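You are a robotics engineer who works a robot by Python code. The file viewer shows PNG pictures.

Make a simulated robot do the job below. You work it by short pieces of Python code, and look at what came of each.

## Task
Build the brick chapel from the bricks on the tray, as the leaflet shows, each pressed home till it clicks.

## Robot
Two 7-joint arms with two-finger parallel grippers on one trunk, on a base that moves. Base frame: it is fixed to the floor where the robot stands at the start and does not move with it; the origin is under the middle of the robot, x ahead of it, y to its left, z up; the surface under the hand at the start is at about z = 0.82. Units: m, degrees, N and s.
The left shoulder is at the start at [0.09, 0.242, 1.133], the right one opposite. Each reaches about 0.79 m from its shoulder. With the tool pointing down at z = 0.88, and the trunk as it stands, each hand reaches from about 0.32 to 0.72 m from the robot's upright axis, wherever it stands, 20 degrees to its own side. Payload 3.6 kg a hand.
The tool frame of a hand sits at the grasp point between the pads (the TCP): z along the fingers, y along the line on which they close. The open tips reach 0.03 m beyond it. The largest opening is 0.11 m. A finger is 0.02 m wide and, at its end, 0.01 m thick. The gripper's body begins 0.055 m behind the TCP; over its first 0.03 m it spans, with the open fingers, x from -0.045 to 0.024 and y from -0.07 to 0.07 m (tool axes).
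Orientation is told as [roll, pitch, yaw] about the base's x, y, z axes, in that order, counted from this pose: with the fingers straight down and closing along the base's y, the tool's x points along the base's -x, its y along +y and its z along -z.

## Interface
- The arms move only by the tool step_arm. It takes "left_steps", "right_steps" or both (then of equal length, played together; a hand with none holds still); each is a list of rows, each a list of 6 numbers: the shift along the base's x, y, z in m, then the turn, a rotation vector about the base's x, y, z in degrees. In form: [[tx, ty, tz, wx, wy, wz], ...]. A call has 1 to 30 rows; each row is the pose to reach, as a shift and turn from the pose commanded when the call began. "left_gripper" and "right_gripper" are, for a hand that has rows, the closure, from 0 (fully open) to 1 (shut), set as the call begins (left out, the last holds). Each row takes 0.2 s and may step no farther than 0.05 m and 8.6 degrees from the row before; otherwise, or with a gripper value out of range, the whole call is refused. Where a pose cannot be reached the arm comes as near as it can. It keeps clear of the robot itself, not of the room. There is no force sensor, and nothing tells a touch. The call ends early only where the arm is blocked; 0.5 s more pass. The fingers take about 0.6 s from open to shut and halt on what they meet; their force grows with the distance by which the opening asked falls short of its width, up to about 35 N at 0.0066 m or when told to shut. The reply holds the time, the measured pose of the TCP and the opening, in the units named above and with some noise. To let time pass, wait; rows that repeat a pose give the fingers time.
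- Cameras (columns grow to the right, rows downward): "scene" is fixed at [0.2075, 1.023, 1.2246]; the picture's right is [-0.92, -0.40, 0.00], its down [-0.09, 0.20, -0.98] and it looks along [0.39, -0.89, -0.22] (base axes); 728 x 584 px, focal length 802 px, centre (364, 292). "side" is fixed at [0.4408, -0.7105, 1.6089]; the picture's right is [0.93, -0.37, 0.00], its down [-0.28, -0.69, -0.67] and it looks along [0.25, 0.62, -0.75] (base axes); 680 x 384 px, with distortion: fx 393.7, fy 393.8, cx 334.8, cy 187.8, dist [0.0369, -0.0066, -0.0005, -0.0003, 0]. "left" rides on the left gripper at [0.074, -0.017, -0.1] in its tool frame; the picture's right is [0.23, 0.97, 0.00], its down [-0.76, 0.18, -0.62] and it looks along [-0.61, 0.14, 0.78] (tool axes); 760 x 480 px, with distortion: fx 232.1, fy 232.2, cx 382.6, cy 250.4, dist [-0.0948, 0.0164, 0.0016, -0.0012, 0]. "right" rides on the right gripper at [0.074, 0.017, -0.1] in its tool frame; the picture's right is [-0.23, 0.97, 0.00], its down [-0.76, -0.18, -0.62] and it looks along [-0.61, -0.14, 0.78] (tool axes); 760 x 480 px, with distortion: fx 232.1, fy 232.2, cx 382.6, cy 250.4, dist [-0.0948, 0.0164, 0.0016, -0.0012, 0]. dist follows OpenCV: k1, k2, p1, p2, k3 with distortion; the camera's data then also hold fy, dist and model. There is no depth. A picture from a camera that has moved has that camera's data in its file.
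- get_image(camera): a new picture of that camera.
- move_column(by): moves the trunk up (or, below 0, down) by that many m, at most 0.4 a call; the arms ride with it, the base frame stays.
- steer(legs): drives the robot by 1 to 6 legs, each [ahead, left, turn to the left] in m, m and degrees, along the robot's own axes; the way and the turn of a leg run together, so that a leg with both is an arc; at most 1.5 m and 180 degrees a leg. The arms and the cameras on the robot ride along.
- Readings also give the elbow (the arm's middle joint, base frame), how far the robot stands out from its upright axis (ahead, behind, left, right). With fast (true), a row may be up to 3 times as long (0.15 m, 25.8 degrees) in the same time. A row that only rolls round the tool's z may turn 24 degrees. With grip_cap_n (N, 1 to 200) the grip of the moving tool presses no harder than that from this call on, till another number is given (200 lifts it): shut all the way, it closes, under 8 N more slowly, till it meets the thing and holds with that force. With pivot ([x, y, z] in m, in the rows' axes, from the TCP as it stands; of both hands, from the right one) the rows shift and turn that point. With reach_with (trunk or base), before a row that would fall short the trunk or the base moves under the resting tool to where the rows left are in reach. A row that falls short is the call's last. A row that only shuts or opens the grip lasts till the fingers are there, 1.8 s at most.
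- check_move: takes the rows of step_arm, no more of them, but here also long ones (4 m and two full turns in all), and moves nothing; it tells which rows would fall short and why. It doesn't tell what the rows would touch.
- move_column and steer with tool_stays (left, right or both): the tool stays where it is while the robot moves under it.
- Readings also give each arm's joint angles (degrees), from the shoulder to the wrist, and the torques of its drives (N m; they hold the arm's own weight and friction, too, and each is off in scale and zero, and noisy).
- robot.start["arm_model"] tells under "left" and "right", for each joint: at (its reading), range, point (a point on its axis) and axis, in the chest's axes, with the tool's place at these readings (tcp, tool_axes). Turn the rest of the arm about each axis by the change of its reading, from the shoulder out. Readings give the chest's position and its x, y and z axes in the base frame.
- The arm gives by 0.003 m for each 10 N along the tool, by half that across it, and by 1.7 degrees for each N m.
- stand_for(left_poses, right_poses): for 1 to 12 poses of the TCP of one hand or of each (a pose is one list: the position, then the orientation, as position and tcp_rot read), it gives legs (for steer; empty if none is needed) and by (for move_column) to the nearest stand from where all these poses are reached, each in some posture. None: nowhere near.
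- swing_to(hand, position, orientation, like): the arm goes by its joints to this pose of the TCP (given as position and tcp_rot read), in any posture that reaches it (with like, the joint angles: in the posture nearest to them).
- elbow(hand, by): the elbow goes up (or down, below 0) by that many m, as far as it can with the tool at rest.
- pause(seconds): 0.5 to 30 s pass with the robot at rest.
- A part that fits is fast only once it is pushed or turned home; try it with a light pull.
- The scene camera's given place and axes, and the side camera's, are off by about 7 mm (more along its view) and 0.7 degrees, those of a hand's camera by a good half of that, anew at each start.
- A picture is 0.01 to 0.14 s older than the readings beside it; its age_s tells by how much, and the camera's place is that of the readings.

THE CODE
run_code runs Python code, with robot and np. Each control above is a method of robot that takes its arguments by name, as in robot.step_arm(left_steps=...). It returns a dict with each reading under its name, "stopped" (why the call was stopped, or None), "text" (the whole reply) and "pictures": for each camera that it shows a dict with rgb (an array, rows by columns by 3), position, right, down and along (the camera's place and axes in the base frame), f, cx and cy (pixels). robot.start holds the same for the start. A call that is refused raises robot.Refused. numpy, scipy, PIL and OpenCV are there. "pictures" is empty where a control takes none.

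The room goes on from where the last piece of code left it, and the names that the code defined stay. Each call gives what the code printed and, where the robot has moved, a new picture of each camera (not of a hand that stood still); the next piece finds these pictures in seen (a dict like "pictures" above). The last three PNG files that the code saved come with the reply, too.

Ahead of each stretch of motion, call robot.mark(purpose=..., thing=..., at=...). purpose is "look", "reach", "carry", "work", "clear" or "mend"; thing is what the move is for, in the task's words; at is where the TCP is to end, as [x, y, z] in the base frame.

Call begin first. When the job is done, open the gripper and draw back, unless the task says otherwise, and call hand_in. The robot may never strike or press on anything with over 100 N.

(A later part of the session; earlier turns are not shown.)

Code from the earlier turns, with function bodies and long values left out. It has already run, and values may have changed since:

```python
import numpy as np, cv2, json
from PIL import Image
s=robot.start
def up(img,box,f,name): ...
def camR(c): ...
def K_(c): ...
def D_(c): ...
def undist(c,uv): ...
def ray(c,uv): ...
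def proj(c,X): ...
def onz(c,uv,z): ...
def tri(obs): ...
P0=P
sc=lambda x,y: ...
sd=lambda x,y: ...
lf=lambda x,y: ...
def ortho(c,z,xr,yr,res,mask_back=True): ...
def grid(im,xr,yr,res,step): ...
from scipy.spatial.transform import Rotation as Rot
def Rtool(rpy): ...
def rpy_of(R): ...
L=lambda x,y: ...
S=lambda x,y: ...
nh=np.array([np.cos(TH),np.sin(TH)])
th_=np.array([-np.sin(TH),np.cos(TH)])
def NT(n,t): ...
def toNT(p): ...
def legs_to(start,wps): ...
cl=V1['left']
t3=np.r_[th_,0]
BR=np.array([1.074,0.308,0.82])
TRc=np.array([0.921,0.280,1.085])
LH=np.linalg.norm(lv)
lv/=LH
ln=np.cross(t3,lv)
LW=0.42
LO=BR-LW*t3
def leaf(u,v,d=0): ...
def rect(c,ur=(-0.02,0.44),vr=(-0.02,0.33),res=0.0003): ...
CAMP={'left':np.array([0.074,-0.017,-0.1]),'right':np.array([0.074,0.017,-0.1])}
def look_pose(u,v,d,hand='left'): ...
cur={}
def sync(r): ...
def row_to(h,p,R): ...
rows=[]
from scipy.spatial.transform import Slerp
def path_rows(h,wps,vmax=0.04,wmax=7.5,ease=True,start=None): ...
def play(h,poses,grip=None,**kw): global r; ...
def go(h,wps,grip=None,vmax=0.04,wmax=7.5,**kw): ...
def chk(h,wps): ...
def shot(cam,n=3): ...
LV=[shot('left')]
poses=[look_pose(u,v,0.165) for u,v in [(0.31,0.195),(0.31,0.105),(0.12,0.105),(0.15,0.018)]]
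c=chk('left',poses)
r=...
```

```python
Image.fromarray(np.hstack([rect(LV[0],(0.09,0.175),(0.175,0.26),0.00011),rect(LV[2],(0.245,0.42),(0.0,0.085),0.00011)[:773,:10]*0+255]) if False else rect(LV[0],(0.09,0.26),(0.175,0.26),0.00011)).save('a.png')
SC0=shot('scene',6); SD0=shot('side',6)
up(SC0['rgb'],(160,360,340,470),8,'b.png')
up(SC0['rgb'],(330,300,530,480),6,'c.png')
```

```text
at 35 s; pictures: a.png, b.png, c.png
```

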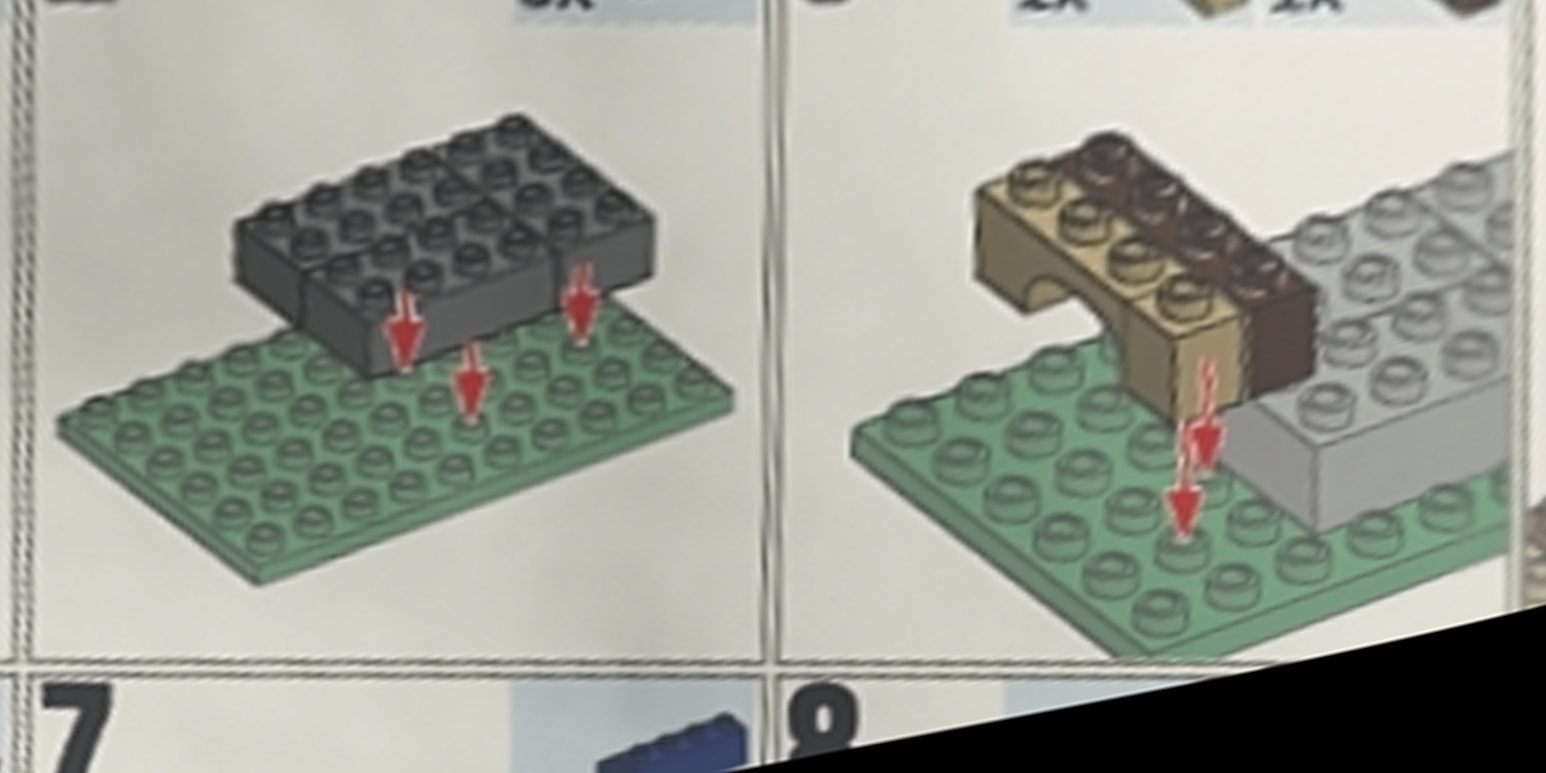

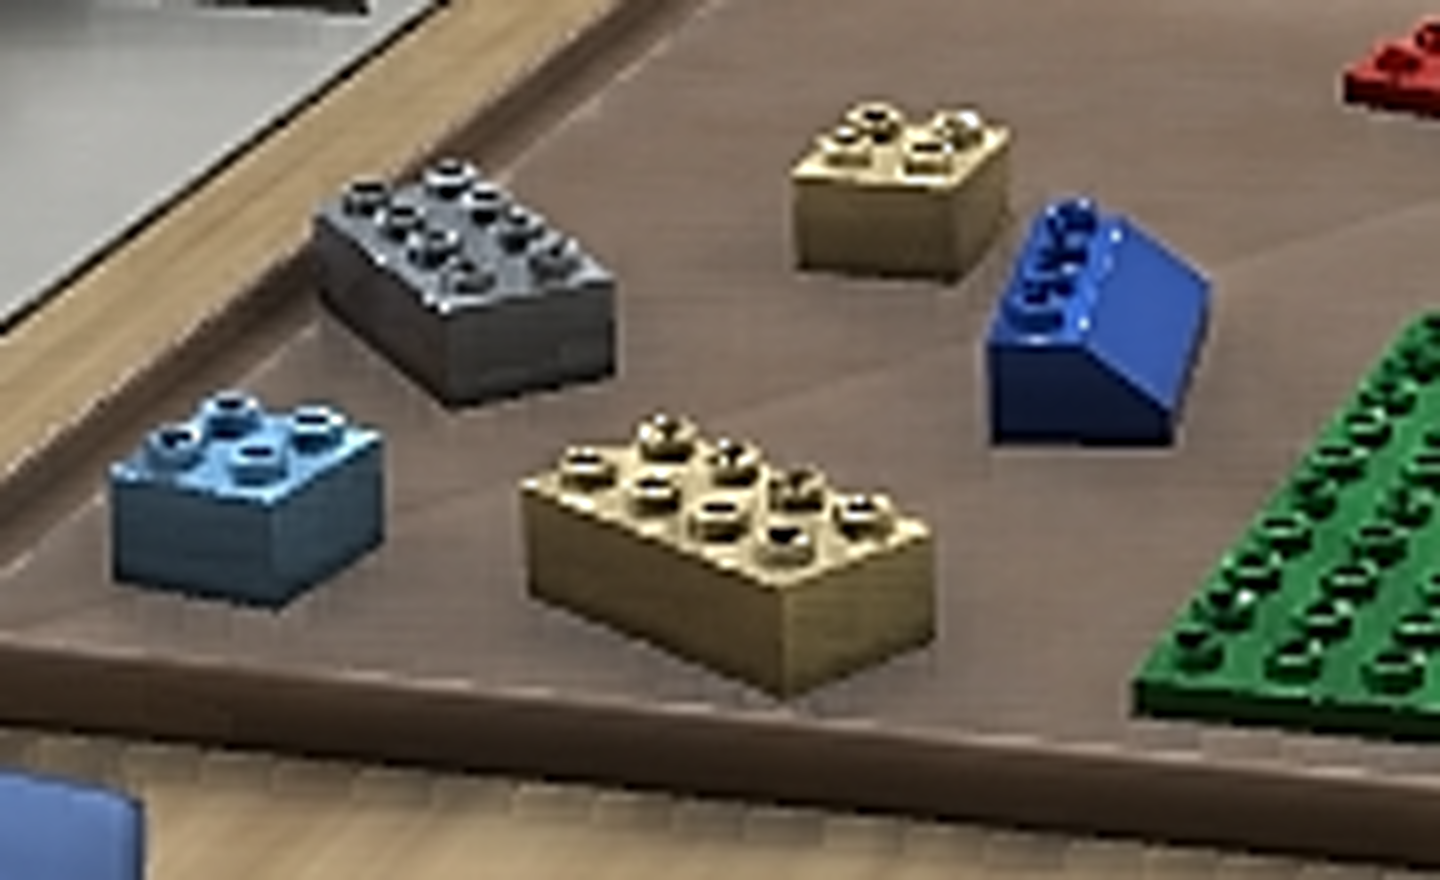

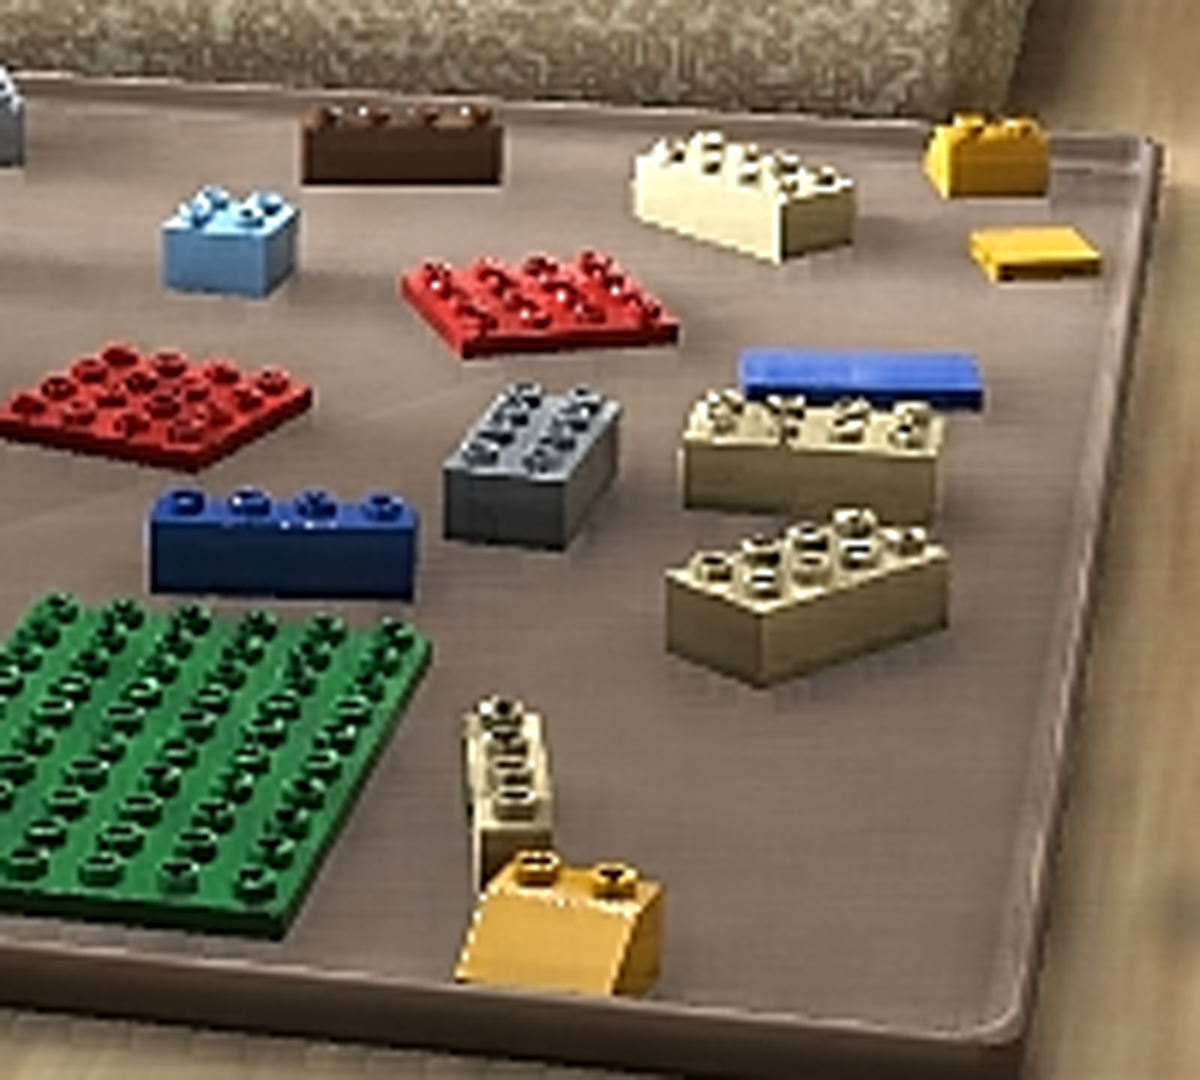

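```python
xr=(0.42,0.98);yr=(-0.48,0.30)
Image.fromarray(grid(ortho(P0['left'],0.845,xr,yr,0.0005),xr,yr,0.0005,0.1)).save('a.png')
Image.fromarray(grid(ortho(SD0,0.845,xr,yr,0.0005),xr,yr,0.0005,0.1)).save('b.png')
import os; print(os.cpu_count())
try:
    import numba; print('numba')
except Exception as e: print(e)
```

```text
2
No module named 'numba'
at 35 s; pictures: a.png, b.png
```

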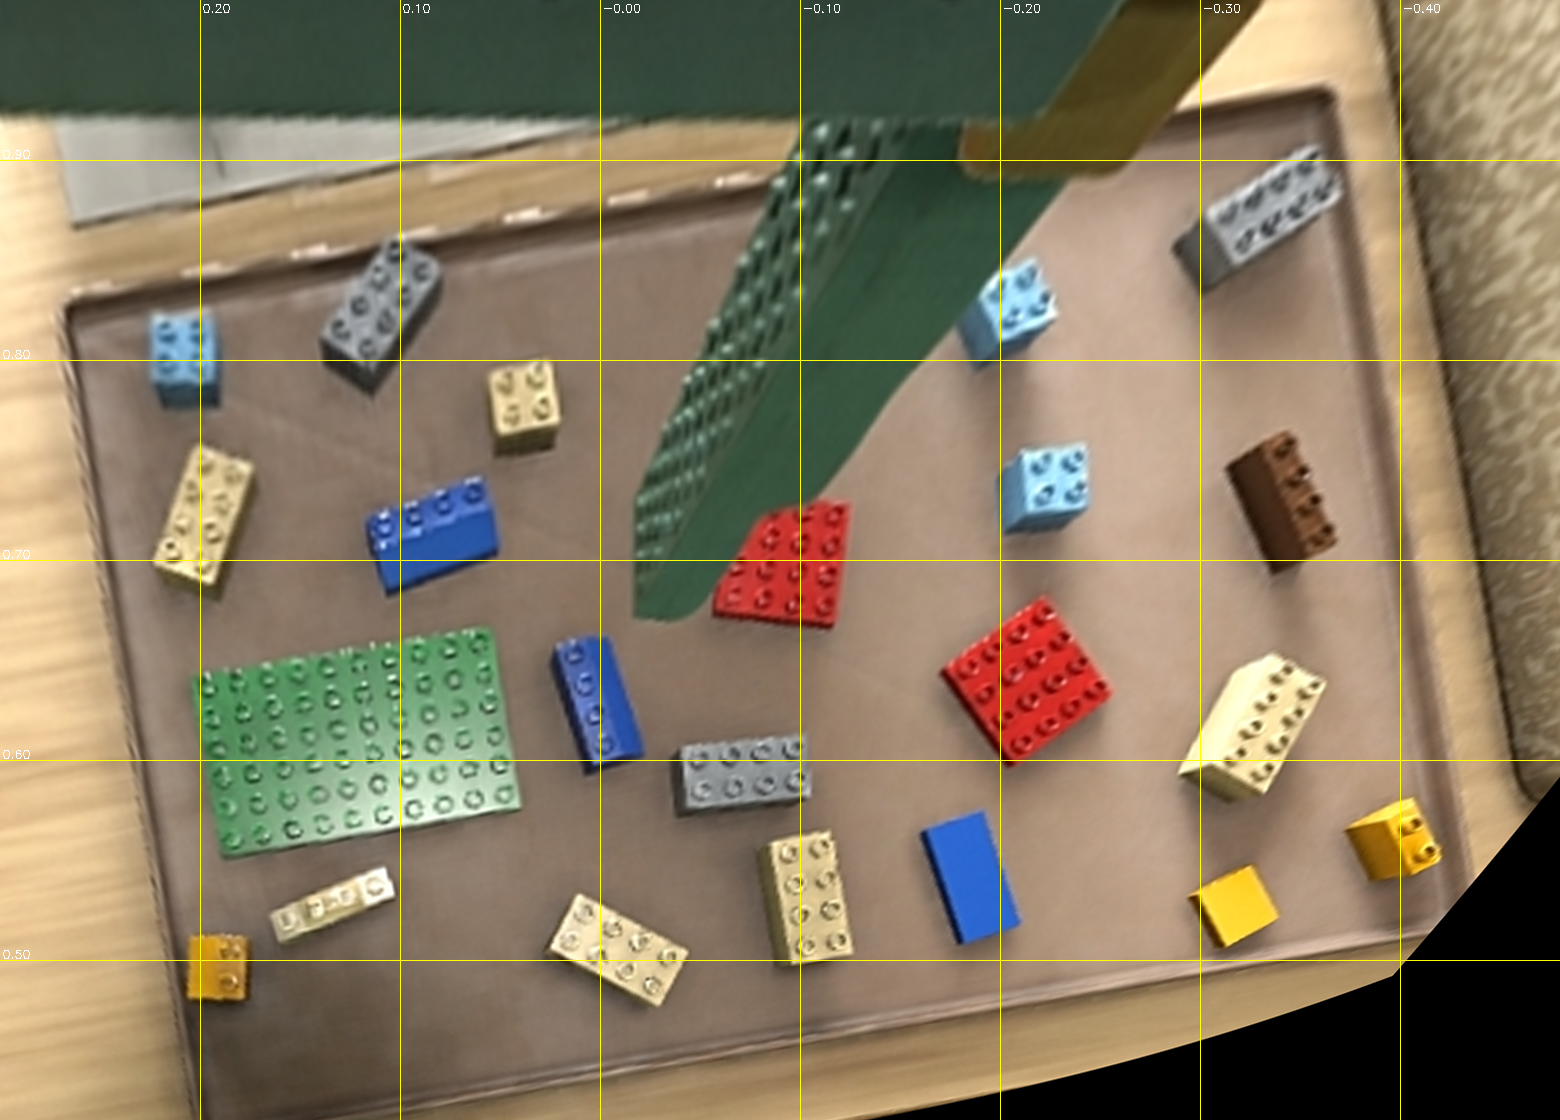

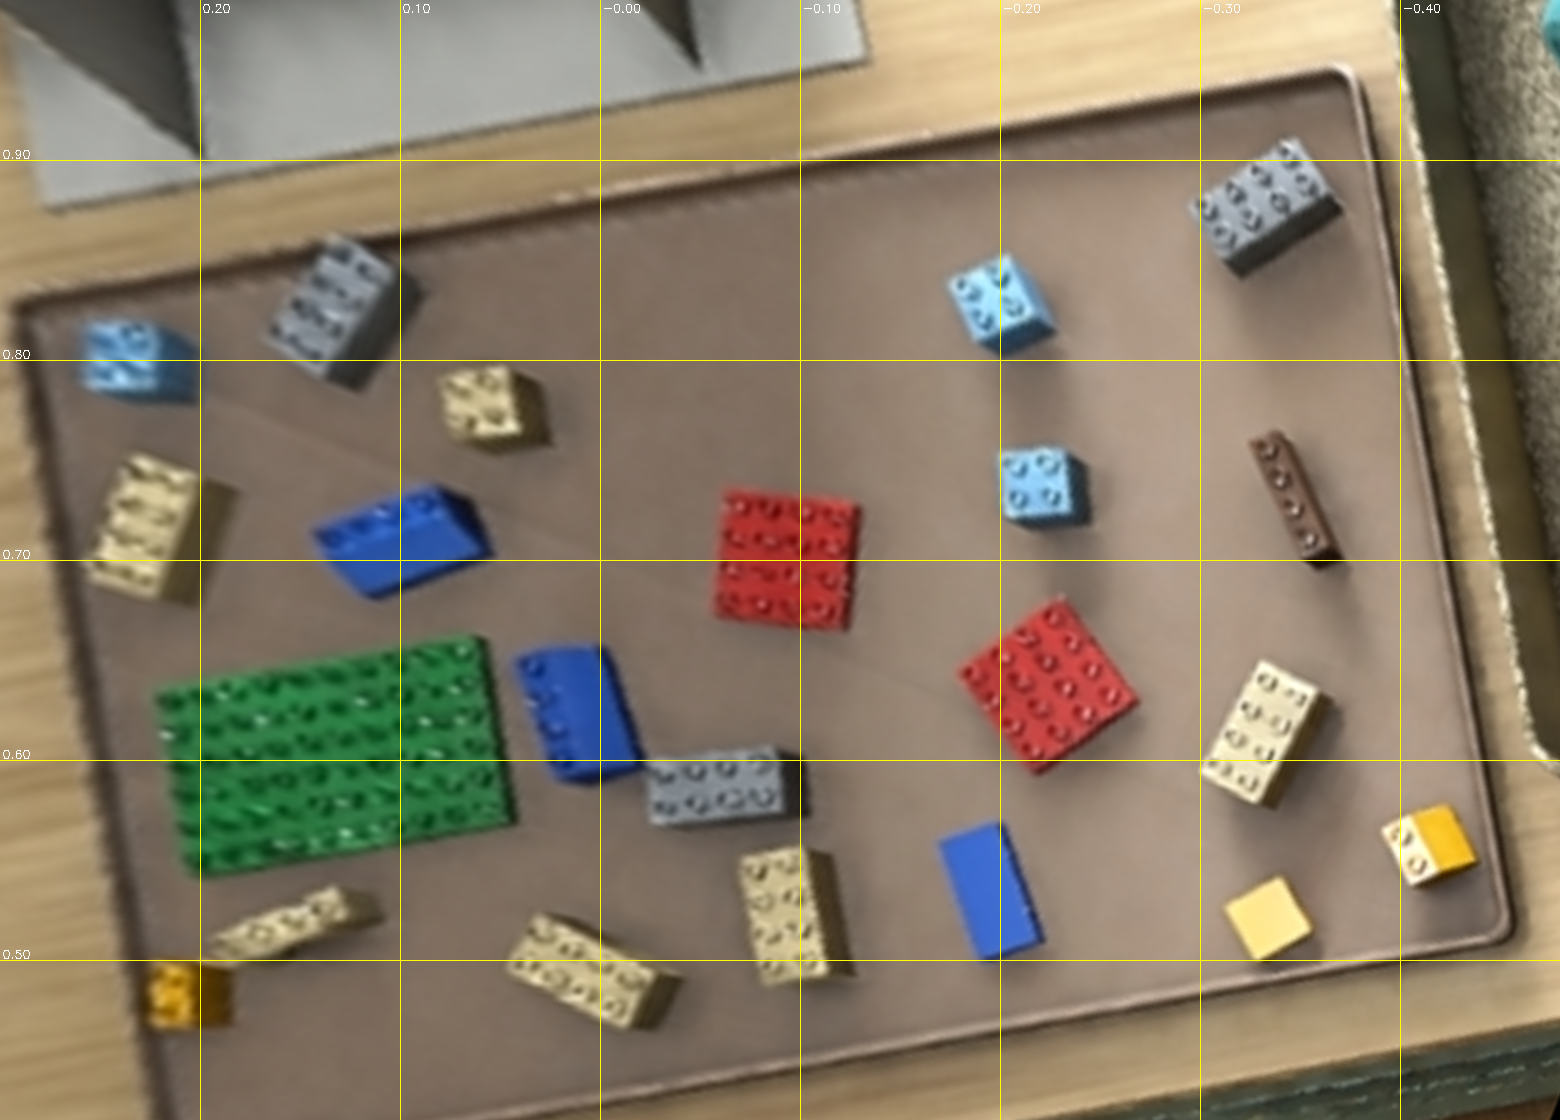

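```python
src=r'''
import numpy as np, cv2
from scipy.spatial.transform import Rotation as Rot
from scipy.ndimage import map_coordinates
from PIL import Image
G=dict(P=0.016,H=0.0192,Hp=0.0064,gap=0.0002,sr=0.0047,sh=0.0040,lip=0.0036,zt=0.824)
def Rz(a): a=np.radians(a); return np.array([[np.cos(a),-np.sin(a),0],[np.sin(a),np.cos(a),0],[0,0,1.]])
def shape(kind,g):
    typ,nx,ny=kind; P=g['P']; a=nx*P/2-g['gap']/2; b=ny*P/2-g['gap']/2
    h=g['Hp'] if typ in('plate','tile') else g['H']
    if typ=='slope': prof=[(-b,0),(b,0),(b,h),(0,h),(-b,g['lip'])]
    else: prof=[(-b,0),(b,0),(b,h),(-b,h)]
    m=len(prof)
    V=np.array([(-a,y,z) for y,z in prof]+[(a,y,z) for y,z in prof])
    N=[];d=[]
    for k in range(m):
        (y0,z0),(y1,z1)=prof[k],prof[(k+1)%m]; n=np.array([0,z1-z0,-(y1-y0)]); n=n/np.linalg.norm(n); N.append(n); d.append(n@V[k])
    N+= [np.array([-1.,0,0]),np.array([1.,0,0])]; d+=[a,a]
    E=[]
    for k in range(m):
        E.append((k,k+m,(k-1)%m,k)); E.append((k,(k+1)%m,k,m)); E.append((k+m,(k+1)%m+m,k,m+1))
    S=[]
    if typ!='tile':
        for i in range(nx):
            for j in range(ny):
                if typ=='slope' and j==0: continue
                S.append(((i-(nx-1)/2)*P,(j-(ny-1)/2)*P,h))
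    return dict(V=V,N=np.array(N),d=np.array(d),E=E,S=np.array(S).reshape(-1,3),h=h,a=a,b=b)
def camR(c): return np.array([c['right'],c['down'],c['along']],float)
def proj(c,X):
    X=np.asarray(X,float).reshape(-1,3)
    p=(X-c['position'])@camR(c).T
    x=p[:,0]/p[:,2];y=p[:,1]/p[:,2]
    k1,k2,p1,p2,k3=c.get('dist',np.zeros(5))
    r2=x*x+y*y
    rad=1+k1*r2+k2*r2**2+k3*r2**3
    xd=x*rad+2*p1*x*y+p2*(r2+2*x*x); yd=y*rad+p1*(r2+2*y*y)+2*p2*x*y
    return np.c_[c['f']*xd+c['cx'],c.get('fy',c['f'])*yd+c['cy']]
def adj(c,e):
    # e: shift (camera axes, m) and turn (camera axes, rad)
    M=camR(c); o=dict(c); o['position']=c['position']+np.asarray(e[:3])@M
    M2=Rot.from_rotvec(e[3:6]).as_matrix().T@M
    o['right'],o['down'],o['along']=M2
    return o
def blocked(C,X,solids,g,eps=0.0004,grow=0.0):
    # solids: list of (shape,R,p)
    out=np.zeros(len(X),bool)
    if len(X)==0: return out
    D0=C-X; L=np.linalg.norm(D0,axis=1); D0=D0/L[:,None]
    for sh,R,p in solids:
        ctr=p+R@np.array([0,0,sh['h']/2]); rad=np.sqrt(sh['a']**2+sh['b']**2+(sh['h']/2+0.005)**2)+grow
        w=ctr-X; t=np.clip((w*D0).sum(1),0,None); near=np.linalg.norm(w-D0*t[:,None],axis=1)<rad
        idx=np.where(near&~out)[0]
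        if not len(idx): continue
        O=(X[idx]-p)@R; D=D0[idx]@R
        num=sh['d'][None]+grow-0.00005-O@sh['N'].T; den=D@sh['N'].T
        with np.errstate(divide='ignore',invalid='ignore'): tt=num/den
        t1=np.where(den>1e-9,tt,np.inf).min(1); t0=np.where(den<-1e-9,tt,-np.inf).max(1)
        par=((np.abs(den)<=1e-9)&(num<0)).any(1)
        hit=(t1>np.maximum(t0,eps))&~par&(t0<L[idx])
        if len(sh['S']):
            oz=O[:,2]-sh['h']; dz=np.where(np.abs(D[:,2])<1e-9,1e-9,D[:,2])
            ta=(0-oz)/dz; tb=(g['sh']-0.0001-oz)/dz; lo=np.maximum(np.minimum(ta,tb),eps); hi=np.maximum(ta,tb)
            o=O[:,None,:2]-sh['S'][None,:,:2]; A=(D[:,:2]**2).sum(1)[:,None]+1e-12
            tc=np.clip(-(o*D[:,None,:2]).sum(2)/A,lo[:,None],np.maximum(hi,lo)[:,None])
            dist=np.linalg.norm(o+tc[:,:,None]*D[:,None,:2],axis=2)
            hit|=((dist<g['sr']-0.0001+grow).any(1))&(hi>lo)
        out[idx[hit]]=True
    return out
def edge_par(sh,Cl,fpx,step=2.5,margin=2.0):
    # returns rows (v0,v1,s) of samples on edges with a front face
    rows=[]
    for (i,j,f0,f1) in sh['E']:
        a,b=sh['V'][i],sh['V'][j]; mid=(a+b)/2; v=Cl-mid; dist=np.linalg.norm(v); v=v/dist
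        c0,c1=sh['N'][f0]@v,sh['N'][f1]@v
        if max(c0,c1)<0.05: continue
        Lp=np.linalg.norm(np.cross(b-a,v))*fpx/dist
        if Lp<2*margin+1: continue
        n=max(1,int((Lp-2*margin)/step))
        for s in (margin+(np.arange(n)+0.5)/n*(Lp-2*margin))/Lp: rows.append((i,j,s,f0,f1))
    return np.array(rows).reshape(-1,5)
def edge_pts(sh,rows):
    a=sh['V'][rows[:,0].astype(int)]; b=sh['V'][rows[:,1].astype(int)]
    t=b-a; return a+t*rows[:,2:3],t/np.linalg.norm(t,axis=1,keepdims=True)
def prep(c):
    if 'fim' not in c: c['fim']=c['rgb'].astype(np.float32)
    return c['fim']
def search(c,uv,nrm,rng,sig=None):
    im=prep(c); st=0.25; off=np.arange(-rng-1.5,rng+1.51,st); tg=np.c_[-nrm[:,1],nrm[:,0]]
    prof=0
    for k in (-1,0,1):
        q=uv[:,None]+off[None,:,None]*nrm[:,None]+k*tg[:,None]-c.get('pixoff',0.0)
        prof=prof+cv2.remap(im,q[...,0].astype('f'),q[...,1].astype('f'),cv2.INTER_CUBIC,borderMode=cv2.BORDER_REPLICATE)/3
    gr=np.linalg.norm(prof[:,4:]-prof[:,:-4],axis=2); o=off[2:-2]
    gr=cv2.GaussianBlur(gr,(5,1),1.0)
    pk=np.zeros_like(gr,bool); pk[:,1:-1]=(gr[:,1:-1]>=gr[:,:-2])&(gr[:,1:-1]>gr[:,2:])
    sig=sig or rng*0.7
    sc=np.where(pk&(np.abs(o)[None]<=rng),gr*np.exp(-0.5*(o/sig)**2)[None],0)
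    k=np.clip(sc.argmax(1),1,gr.shape[1]-2); i=np.arange(len(k))
    a,b,cc=gr[i,k-1],gr[i,k],gr[i,k+1]
    dl=np.clip(0.5*(a-cc)/np.where(np.abs(a-2*b+cc)<1e-6,-1e-6,a-2*b+cc),-1,1)
    return o[k]+dl*st,np.where(sc.max(1)>0,b,0)
def measure(c,sh,R,p,solids,g,rng,mask=None,step=2.5,skip_bottom=False):
    C=c['position']; v=p-C
    pc=camR(c)@v
    if pc[2]<0.02 or np.hypot(pc[0],pc[1])>2.2*pc[2]: return None
    rows=edge_par(sh,(C-p)@R,c['f']*1.1,step)
    if not len(rows): return None
    Xl,Tl=edge_pts(sh,rows); X=Xl@R.T+p; T=Tl@R.T
    uv=proj(c,X); tv=proj(c,X+T*1e-4)-uv; tv/=np.linalg.norm(tv,axis=1,keepdims=True)+1e-12; nrm=np.c_[-tv[:,1],tv[:,0]]
    Hh,W=c['rgb'].shape[:2]
    ok=(uv[:,0]>4)&(uv[:,0]<W-5)&(uv[:,1]>4)&(uv[:,1]<Hh-5)&(((X-C)@c['along'])>0.02)
    if skip_bottom: ok&=~((Xl[:,2]<1e-6))
    if mask is not None:
        ii=np.clip(np.round(uv).astype(int),0,[W-1,Hh-1]); ok&=~mask[ii[:,1],ii[:,0]]
    if ok.sum()==0: return None
    idx=np.where(ok)[0]; b=blocked(C,X[idx],solids,g); idx=idx[~b]
    if len(idx)==0: return None
    d,s=search(c,uv[idx],nrm[idx],rng)
    good=s>7
    idx=idx[good]
    if len(idx)==0: return None
    return dict(rows=rows[idx],nrm=nrm[idx],pt=uv[idx]+d[good,None]*nrm[idx],w=np.clip(s[good]/35,0.25,1.0))
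def draw(c,solids,g,box=None,f=4,studs=True,mask=None,col=(255,0,255),only=None):
    Hh,W=c['rgb'].shape[:2]; x0,y0,x1,y1=box or (0,0,W,Hh)
    x0=int(max(0,x0));y0=int(max(0,y0));x1=int(min(W,x1));y1=int(min(Hh,y1))
    im=cv2.resize(c['rgb'][y0:y1,x0:x1],None,fx=f,fy=f,interpolation=cv2.INTER_CUBIC).copy()
    C=c['position']
    for sh,R,p in (only or solids):
        pc=camR(c)@(p-C)
        if pc[2]<0.02 or np.hypot(pc[0],pc[1])>2.3*pc[2]: continue
        rows=edge_par(sh,(C-p)@R,c['f'],max(1.0,6/f),0.0)
        if not len(rows): continue
        Xl,_=edge_pts(sh,rows)
        if studs and len(sh['S']):
            an=np.linspace(0,2*np.pi,14,endpoint=False); ring=np.c_[np.cos(an)*g['sr'],np.sin(an)*g['sr'],an*0+g['sh']]
            Xl=np.vstack([Xl,(sh['S'][:,None]+ring[None]).reshape(-1,3)])
        X=Xl@R.T+p; X=X[~blocked(C,X,solids,g)]
        uv=proj(c,X)-c.get('pixoff',0.0)
        if mask is not None:
            ii=np.clip(np.round(uv).astype(int),0,[W-1,Hh-1]); uv=uv[~mask[ii[:,1],ii[:,0]]]
        for u,v in ((uv-[x0,y0]+0.5)*f-0.5):
            if 0<=u<im.shape[1] and 0<=v<im.shape[0]: cv2.circle(im,(int(round(u*4)),int(round(v*4))),4,col,-1,cv2.LINE_AA,2)
    return im
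'''
open('bk.py','w').write(src)
import importlib,sys; sys.path.insert(0,'.'); import bk; importlib.reload(bk)
from bk import G,Rz,shape,adj,measure,edge_pts,draw,blocked
from scipy.optimize import least_squares
K24=('brick',4,2);K22=('brick',2,2);K14=('brick',4,1);KS4=('slope',4,2);KS2=('slope',2,2)
kinds=dict(base=('plate',10,6),Ga=K24,Gb=K24,Gc=K24,Ta=K24,Tb=K24,Tc=K24,Td=K24,Ba=K22,Bb=K22,Bc=K22,T22=K22,arch=K14,brown=K14,Ra=('plate',4,4),Rb=('plate',4,4),Sa=KS4,Sb=KS4,Ya=KS2,Yb=KS2,tileB=('tile',4,2),tileY=('tile',2,2))
o2w=lambda q:np.array([0.98-q[1]*0.0005,0.30-q[0]*0.0005,0.845])
# top centres (stud row for slopes) in left ortho, side ortho; direction of local x in ortho pixels
obs=dict(base=((356,742),(335,756),(302,-49)),Ga=((381,302),(331,307),(58,-84)),Gb=((746,770),(714,786),(94,-8)),Gc=((1275,200),(1258,199),(83,-54)),
Ta=((204,514),(141,527),(34,-94)),Tb=((617,950),(585,971),(87,45)),Tc=((813,897),(783,915),(16,93)),Td=((1272,725),(1261,731),(45,-90)),
Ba=((184,344),(116,355),(1,0)),Bb=((1053,476),(1035,481),(30,-2)),Bc=((1020,297),(990,297),(30,-17)),T22=((523,396),(478,402),(30,-4)),
arch=((332,905),(281,928),(91,-34)),brown=((1303,491),(1288,494),(34,91)),Ra=((785,560),(786,559),(139,15)),Rb=((1027,681),(1047,685),(104,-77)),
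Sa=((428,508),(383,516),(92,-31)),Sb=((589,698),(546,711),(-30,-92)),Ya=((231,965),(175,993),(0,1)),Yb=((1418,838),(1410,851),(-16,-29)),tileB=((970,878),(990,890),(36,113)),tileY=((1236,906),(1267,918),(58,-31)))
views=dict(left=P0['left'],side=SD0,scene=SC0,right=P0['right'])
pix={k:dict(left=proj(views['left'],o2w(v[0]))[0],side=proj(views['side'],o2w(v[1]))[0]) for k,v in obs.items()}
for k,q in dict(Ba=(160+247/8,360+458/8),Ga=(160+465/8,360+248/8),Ta=(160+728/8,360+508/8),T22=(160+900/8,360+157/8),Tb=(330+808/6,300+578/6),Gb=(330+533/6,300+440/6),Tc=(330+813/6,300+432/6),Bb=(330+231/6,300+222/6),Td=(330+745/6,300+180/6),tileY=(330+1035/6,300+247/6),tileB=(330+860/6,300+372/6),Rb=(330+540/6,300+305/6),brown=(330+403/6,300+122/6)).items(): pix[k]['scene']=np.array(q)
for k,q in dict(Gb=(915/2,497/2),Tc=(873/2,447/2),tileB=(772/2,471/2),Rb=(769/2,553/2),tileY=(627/2,489/2),Td=(659/2,564/2),arch=(1162/2,391/2)).items(): pix[k]['right']=np.array(q)
names=list(kinds); cams=['left','right','side','scene']
def res(x):
    out=[];zt=x[0]
    for ci,cn in enumerate(cams):
        e=x[1+6*ci:7+6*ci]; c=adj(views[cn],e)
        out+=list(e[:3]/(0.0025 if ci<2 else 0.005))+list(e[3:]/np.radians(0.25 if ci<2 else 0.45))
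        for i,k in enumerate(names):
            if cn in pix[k]: out+=list((proj(c,[x[25+2*i],x[26+2*i],zt+shape(kinds[k],G)['h']])[0]-pix[k][cn])/0.7)
    return np.array(out)
x0=np.r_[0.824,np.zeros(24),np.concatenate([o2w(obs[k][0])[:2] for k in names])]
sol=least_squares(res,x0,loss='soft_l1',x_scale=0.001); x=sol.x
print(x[0],np.std(sol.fun)); CE={cn:x[1+6*i:7+6*i].copy() for i,cn in enumerate(cams)}; print(CE)
G['zt']=x[0]
pose={}
for i,k in enumerate(names):
    d=obs[k][2]; yaw=np.degrees(np.arctan2(-d[0],-d[1])); p=np.array([x[25+2*i],x[26+2*i],x[0]])
    if kinds[k][0]=='slope': p-=Rz(yaw)@[0,0.008,0]
    pose[k]=np.r_[p[:2],yaw]
def solids_all(g=G): return {k:(shape(kinds[k],g),Rz(pose[k][2]),np.r_[pose[k][:2],g['zt']]) for k in names}
so=list(solids_all().values())
Image.fromarray(draw(adj(views['left'],CE['left']),so,G,(10,30,460,280),3.4)).save('a.png')
Image.fromarray(draw(adj(views['scene'],CE['scene']),so,G,(160,300,530,480),4.2)).save('b.png')
```

```text
0.8227376468871842 0.5455459276550803
{'left': array([-0.0001, -0.    , -0.0047,  0.0033,  0.0008, -0.0043]), 'right': array([ 0.0001, -0.0006,  0.0032, -0.0002, -0.0025,  0.0015]), 'side': array([ 0.0019,  0.0008,  0.0034, -0.0137,  0.0099,  0.0007]), 'scene': array([-0.0007, -0.0043, -0.0018,  0.0029,  0.0013,  0.0014])}
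at 35 s; pictures: a.png, b.png
```

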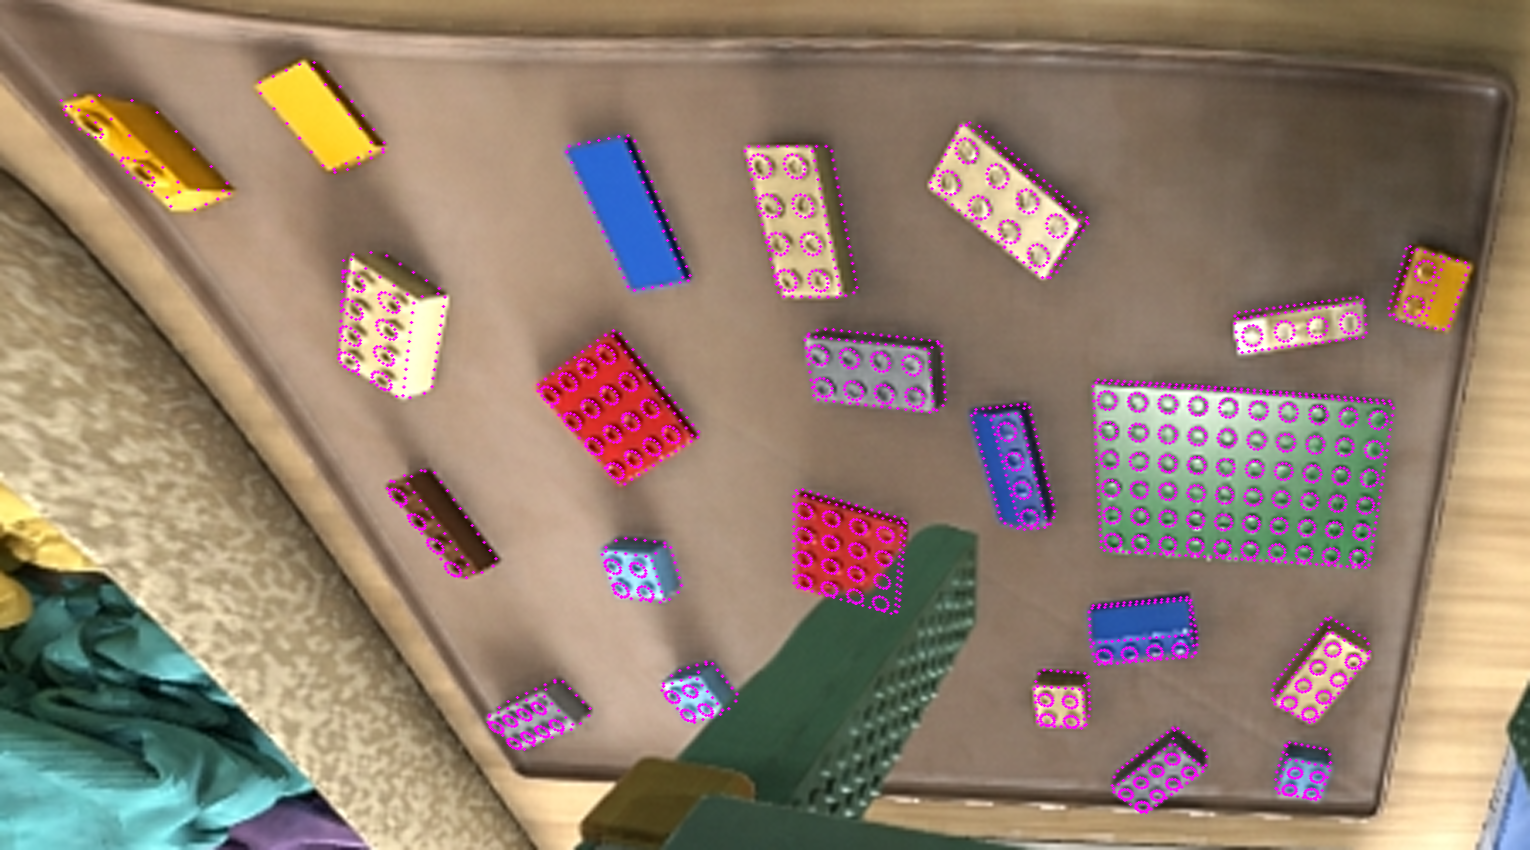

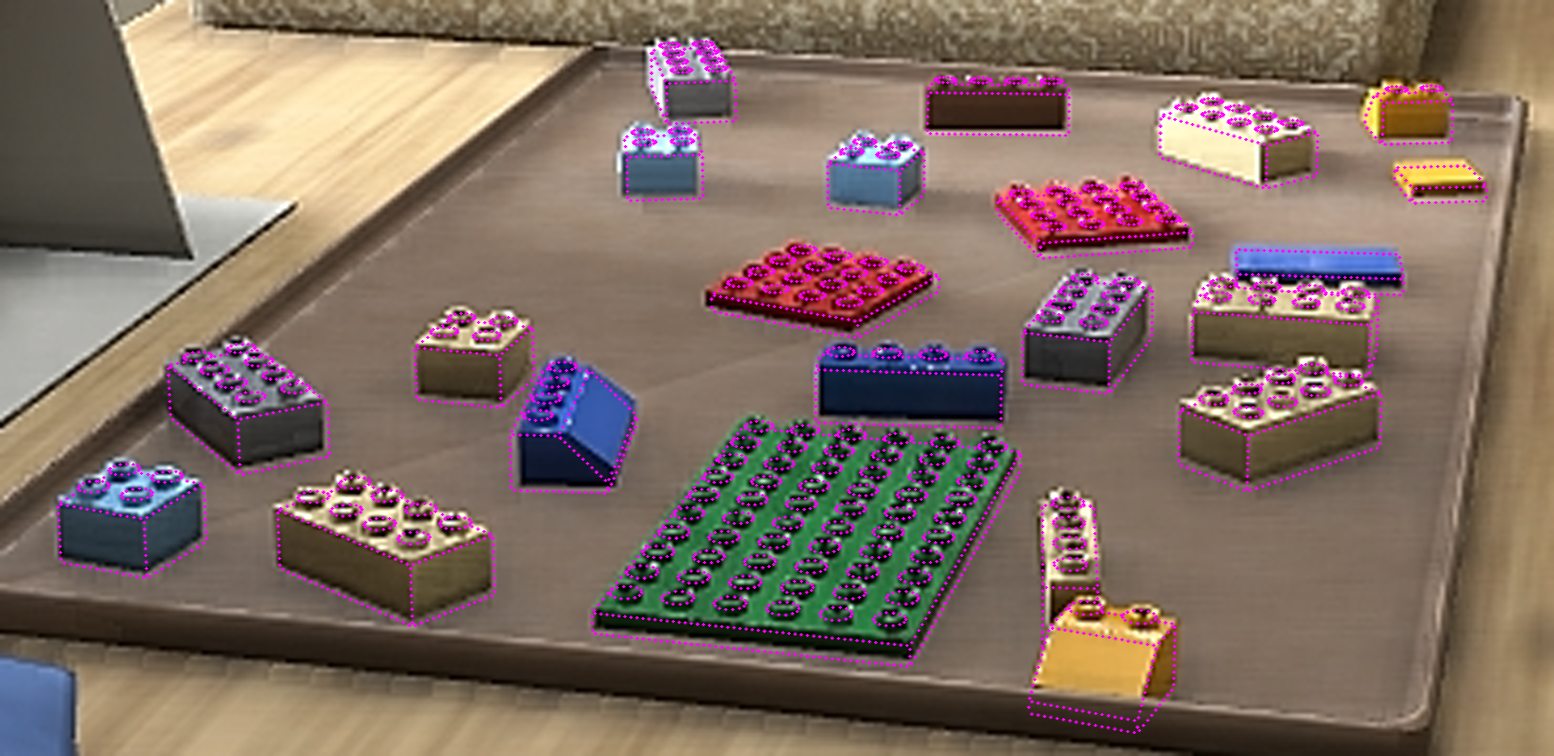

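```python
src2=r'''
import numpy as np, cv2
from scipy.spatial.transform import Rotation as Rot
from bk import *
GK=['P','H','Hp','lip','gap']
def gof(V):
    g=dict(G)
    for i,k in enumerate(GK): g[k]=V['g'][i]
    g['zt']=V['zt'][0]
    return g
def camof(view,V):
    c=view['c']; prep(c)
    c=adj(c,V['cam_'+view['name']])
    if view['id'] in V: c=adj(c,V[view['id']])
    k=V.get('int_'+view['name'])
    if k is not None:
        c['cx']=c['cx']+k[0]; c['cy']=c['cy']+k[1]; f=c['f']; c['fy']=c.get('fy',f)*(1+k[2]); c['f']=f*(1+k[2])
    return c
def box_pts(x,y,z): return np.array([(a,b,c) for a in x for b in y for c in z])
def grip_mask(c,p,R,w,dil=2,body=True):
    Hh,W=c['rgb'].shape[:2]; m=np.zeros((Hh,W),np.uint8)
    def fill(P):
        pts=[P]
        for i in range(len(P)):
            for j in range(i):
                pts.append(P[i]+(P[j]-P[i])*np.linspace(0,1,5)[1:-1,None])
        X=np.vstack(pts)@R.T+p
        pc=(X-c['position'])@camR(c).T; X=X[(pc[:,2]>0.005)&(np.hypot(pc[:,0],pc[:,1])<2.5*pc[:,2])]
        if len(X)<3: return
        uv=proj(c,X); cv2.fillConvexPoly(m,cv2.convexHull(np.round(uv).astype(np.int32)),1)
    for s in (-1,1):
        a=s*(w/2-0.0005)
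        fill(box_pts((-.0105,.0105),(a,a+s*0.011),(-0.01,0.0305)))
        fill(np.vstack([box_pts((-.0105,.0105),(a,a+s*0.011),(0.008,)),box_pts((-.0115,.0115),(a,a+s*0.017),(-0.004,-0.05))]))
        fill(box_pts((-.014,.014),(a,a+s*0.02),(-0.043,-0.06)))
    if body:
        for y0 in np.linspace(-0.075,0.05,6): fill(box_pts((-.045,.025),(y0,y0+0.025),(-0.054,-0.12)))
    if dil: m=cv2.dilate(m,np.ones((2*dil+1,2*dil+1),np.uint8))
    return m>0
def solids_of(view,V,g,cache=None):
    cache={} if cache is None else cache
    out={}
    for nm,(kind,fn,keys) in view['items'].items():
        if kind not in cache: cache[kind]=shape(kind,g)
        R,p=fn(V); out[nm]=(cache[kind],R,p)
    return out
def remeasure(views,V,rng):
    g=gof(V); cache={}
    for vw in views:
        c=camof(vw,V); so=solids_of(vw,V,g,cache); sl=list(so.values()); vw['meas']={}
        for nm,(sh,R,p) in so.items():
            if vw.get('use') is not None and nm not in vw['use']: continue
            m=measure(c,sh,R,p,sl,g,rng,vw.get('mask'))
            if m is not None: vw['meas'][nm]=m
def gn(views,V,free,prior,iters=3,sig=0.35,verbose=False):
    # free: list of keys; prior: key->(mean,sd)
    off={};n=0
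    for k in free: off[k]=n; n+=len(V[k])
    for it in range(iters):
        A=np.zeros((n,n)); b=np.zeros(n); g=gof(V); cache={}; allr=[]
        gs=[]
        if 'g' in off:
            for k in GK: g2=dict(g); g2[k]+=1e-5; gs.append((g2,{}))
        for vw in views:
            c=camof(vw,V); M=camR(c); C=c['position']
            for nm,m in vw['meas'].items():
                kind,fn,keys=vw['items'][nm]
                if kind not in cache: cache[kind]=shape(kind,g)
                R,p=fn(V); Xl,_=edge_pts(cache[kind],m['rows']); X=Xl@R.T+p; N=len(X)
                uvs=proj(c,np.vstack([X,X+[1e-5,0,0],X+[0,1e-5,0],X+[0,0,1e-5]])).reshape(4,N,2)
                rr=((uvs[0]-m['pt'])*m['nrm']).sum(1); m['r']=rr
                gX=(((uvs[1:]-uvs[0])*m['nrm']).sum(2)/1e-5).T
                cols=[];J=[]
                Jc=np.c_[-gX@M.T,-np.cross(X-C,gX)@M.T]
                for k in ('cam_'+vw['name'],vw['id']):
                    if k in off: cols+=list(range(off[k],off[k]+6)); J.append(Jc)
                k='int_'+vw['name']
                if k in off:
                    cols+=list(range(off[k],off[k]+3)); J.append(np.c_[m['nrm'],((uvs[0]-[c['cx'],c['cy']])*m['nrm']).sum(1)])
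                Jp=np.c_[gX,np.cross(X-p,gX)]
                for k in dict.fromkeys(list(keys)+['g']):
                    if k not in off: continue
                    Jk=np.zeros((N,len(V[k])))
                    for i in range(len(V[k])):
                        if k in keys:
                            old=V[k][i]; V[k][i]=old+1e-5; R2,p2=fn(V); V[k][i]=old
                            dR=R2@R.T; tw=np.r_[p2-p,dR[2,1],dR[0,2],dR[1,0]]/1e-5
                            Jk[:,i]=Jp@tw
                        if k=='g':
                            g2,ca=gs[i]
                            if kind not in ca: ca[kind]=shape(kind,g2)
                            X2,_=edge_pts(ca[kind],m['rows']); Jk[:,i]+=(((X2-Xl)@R.T)*gX).sum(1)/1e-5
                    cols+=list(range(off[k],off[k]+len(V[k]))); J.append(Jk)
                allr.append(rr)
                if not cols: continue
                J=np.hstack(J); w=vw.get('w',1.0)*m['w']/(1+(rr/(1.5*sig))**2)/0.35**2/4
                cols=np.array(cols)
                A[np.ix_(cols,cols)]+=J.T@(J*w[:,None]); b[cols]-=J.T@(w*rr)
        for k in free:
            sl=slice(off[k],off[k]+len(V[k]))
            if k in prior:
                mu,sd=prior[k]
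                if np.ndim(sd)==2: Wm=np.linalg.inv(sd)
                else: Wm=np.diag(1/(np.ones(len(V[k]))*np.asarray(sd))**2)
                A[sl,sl]+=Wm; b[sl]-=Wm@(V[k]-mu)
            else: A[sl,sl]+=np.eye(len(V[k]))*1e-2
        dsc=1/np.sqrt(np.diag(A)); Ai=np.linalg.inv(A*dsc[:,None]*dsc[None])*dsc[:,None]*dsc[None]
        dx=Ai@b
        for k in free: V[k]=V[k]+dx[off[k]:off[k]+len(V[k])]
    allr=np.concatenate(allr) if allr else np.zeros(1)
    return dict(n=len(allr),mad=float(np.median(np.abs(allr))*1.48),sd={k:np.sqrt(np.diag(Ai)[off[k]:off[k]+len(V[k])]) for k in free})
def fit(views,V,free,prior,rngs=(3,2,1.2)):
    for rng in rngs:
        remeasure(views,V,rng); o=gn(views,V,free,prior,3,max(0.3,rng/4))
    return o
def show(vw,V,box=None,f=3,studs=True,only=None):
    g=gof(V); so=solids_of(vw,V,g)
    return draw(camof(vw,V),list(so.values()),g,box,f,studs,vw.get('mask'),only=[so[k] for k in only] if only else None)
'''
open('bf.py','w').write(src2)
import bf; importlib.reload(bf)
import time
V={'g':np.array([G[k] for k in bf.GK]),'zt':np.array([G['zt']])}
PR={'g':(V['g'].copy(),[3e-4,1e-3,1e-3,3e-3,2e-4]),'zt':(np.array([0.824]),0.005)}
for cn in cams:
    hand=cn in('left','right')
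    V['cam_'+cn]=CE[cn].copy(); PR['cam_'+cn]=(np.zeros(6),[0.0025 if hand else 0.005]*3+[np.radians(0.25 if hand else 0.45)]*3)
    V['int_'+cn]=np.zeros(3); PR['int_'+cn]=(np.zeros(3),[0.5,0.5,0.001])
for k in names: V['p_'+k]=pose[k].copy()
def on_tray(k,key=None):
    key=key or 'p_'+k
    return (kinds[k],lambda V:(Rz(V[key][2]),np.r_[V[key][:2],V['zt'][0]]),[key,'zt'])
VIEWS=[]
def mkview(name,c,items,tool=None,w=1.0):
    vw=dict(name=name,c=c,items=items,id='v%d'%len(VIEWS),w=w,tool=tool)
    if tool is not None:
        vw['mask']=bf.grip_mask(bf.camof(vw,V),*tool)
        V[vw['id']]=np.zeros(6); PR[vw['id']]=(np.zeros(6),[0.00015]*3+[np.radians(0.06)]*3)
    VIEWS.append(vw); return vw
items0={k:on_tray(k) for k in names}
for cn in cams:
    tool=(np.array(s[cn+'_position']),Rtool(s[cn+'_tcp_rot']),0.11) if cn in('left','right') else None
    mkview(cn,views[cn],items0,tool)
t0=time.time()
free=['g','zt']+['cam_'+c for c in cams]+['int_'+c for c in cams]+['p_'+k for k in names]+['v0','v1']
o=bf.fit(VIEWS,V,free,PR,(2,1.5,1.2,1.0)); print(time.time()-t0,o['n'],o['mad'])
for k in free: print(k,V[k]*(1000 if k in('g',) or k.startswith('cam') else 1),o['sd'][k]*(1000 if k in('g',) or k.startswith('cam') else 1))
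ims=[]
for vw in VIEWS[:2]:
    im=vw['c']['rgb'].copy(); e=cv2.morphologyEx(vw['mask'].astype('uint8'),cv2.MORPH_GRADIENT,np.ones((2,2),'uint8'))>0; im[e]=(255,0,255); ims.append(im)
Image.fromarray(cv2.resize(np.vstack(ims),None,fx=1.5,fy=1.5)).save('a.png')
Image.fromarray(bf.show(VIEWS[3],V,(160,300,530,480),4.2)).save('b.png')
```

```text
2.8072292804718018 2654 0.18726006640664095
g [15.944  18.8205  5.8731  6.716   0.1939] [0.0646 0.1199 0.1165 0.3029 0.1127]
zt [0.824] [0.0021]
cam_left [ 0.6397  0.2016 -5.8173  0.9902  0.797  -7.1002] [1.7437 1.7578 1.6263 2.2243 2.0513 2.0882]
cam_right [ 0.7083 -0.8862  4.7237 -1.1806 -2.7604  3.6474] [1.7993 1.7431 1.6704 2.6897 2.4826 2.0655]
cam_side [ 2.6646  4.5843  3.7291 -8.6988 10.3468 -2.3223] [2.9784 2.58   3.2568 2.0918 2.5421 2.1505]
cam_scene [-3.0533 -3.7542 -1.6492  2.72    2.5496  1.8415] [2.943  1.9581 3.9108 0.8712 2.3487 0.79  ]
int_left [-0.0013 -0.1681 -0.0004] [0.4209 0.4405 0.001 ]
int_right [-0.0214  0.0367  0.0003] [0.4702 0.4654 0.001 ]
int_side [-0.1668 -0.0563  0.0002] [0.4877 0.4882 0.001 ]
int_scene [-0.0281  0.0146 -0.0001] [0.4965 0.4981 0.001 ]
p_base [  0.6129   0.1222 -80.0258] [0.0019 0.0018 0.1844]
p_Ga [  0.8323   0.1098 -34.7479] [0.0025 0.0021 0.6984]
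p_Gb [  0.5948  -0.0773 -83.6858] [0.0019 0.0018 0.4744]
p_Gc [  0.8859  -0.3447 -56.9383] [0.0027 0.0025 0.8256]
p_Ta [  0.7232   0.1999 -18.7173] [0.0022 0.002  0.5185]
p_Tb [   0.5034   -0.0128 -117.4749] [0.0018 0.0017 0.4897]
p_Tc [   0.5305   -0.1109 -169.3991] [0.0018 0.0018 0.4974]
p_Td [  0.6209  -0.3444 -28.6526] [0.0021 0.0022 0.6076]
p_Ba [  0.8073   0.2107 -89.2179] [0.0024 0.0022 1.3688]
p_Bb [  0.7448  -0.2346 -85.1846] [0.0023 0.0022 1.6396]
p_Bc [  0.8358  -0.2136 -64.8411] [0.0025 0.0023 1.9284]
p_T22 [  0.7841   0.0371 -78.9487] [0.0023 0.002  1.4884]
p_arch [  0.5255   0.1334 -67.0368] [0.0018 0.0018 0.4651]
p_brown [   0.7388   -0.3594 -156.0773] [0.0024 0.0024 0.9721]
p_Ra [  0.7113  -0.1013 -96.0319] [0.0022 0.002  0.7259]
p_Rb [  0.6474  -0.2315 -53.7652] [0.0021 0.002  0.5678]
p_Sa [  0.718    0.0825 -69.0865] [0.0022 0.0019 0.5522]
p_Sb [ 0.6326 -0.0046 18.4403] [0.002  0.0018 0.6363]
p_Ya [  0.4936   0.1931 178.4866] [0.0018 0.0018 0.945 ]
p_Yb [ 0.5657 -0.4258 26.8804] [0.0021 0.0024 1.6027]
p_tileB [   0.5443   -0.2028 -160.9738] [0.0019 0.0019 0.5781]
p_tileY [  0.53    -0.3426 -61.0329] [0.002  0.0022 1.754 ]
v0 [ 0.      0.     -0.      0.0001  0.     -0.0004] [0.0001 0.0001 0.0001 0.001  0.001  0.001 ]
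v1 [ 0.     -0.      0.     -0.0001 -0.0002  0.0002] [0.0001 0.0001 0.0001 0.001  0.001  0.001 ]
at 35 s; pictures: a.png, b.png
```

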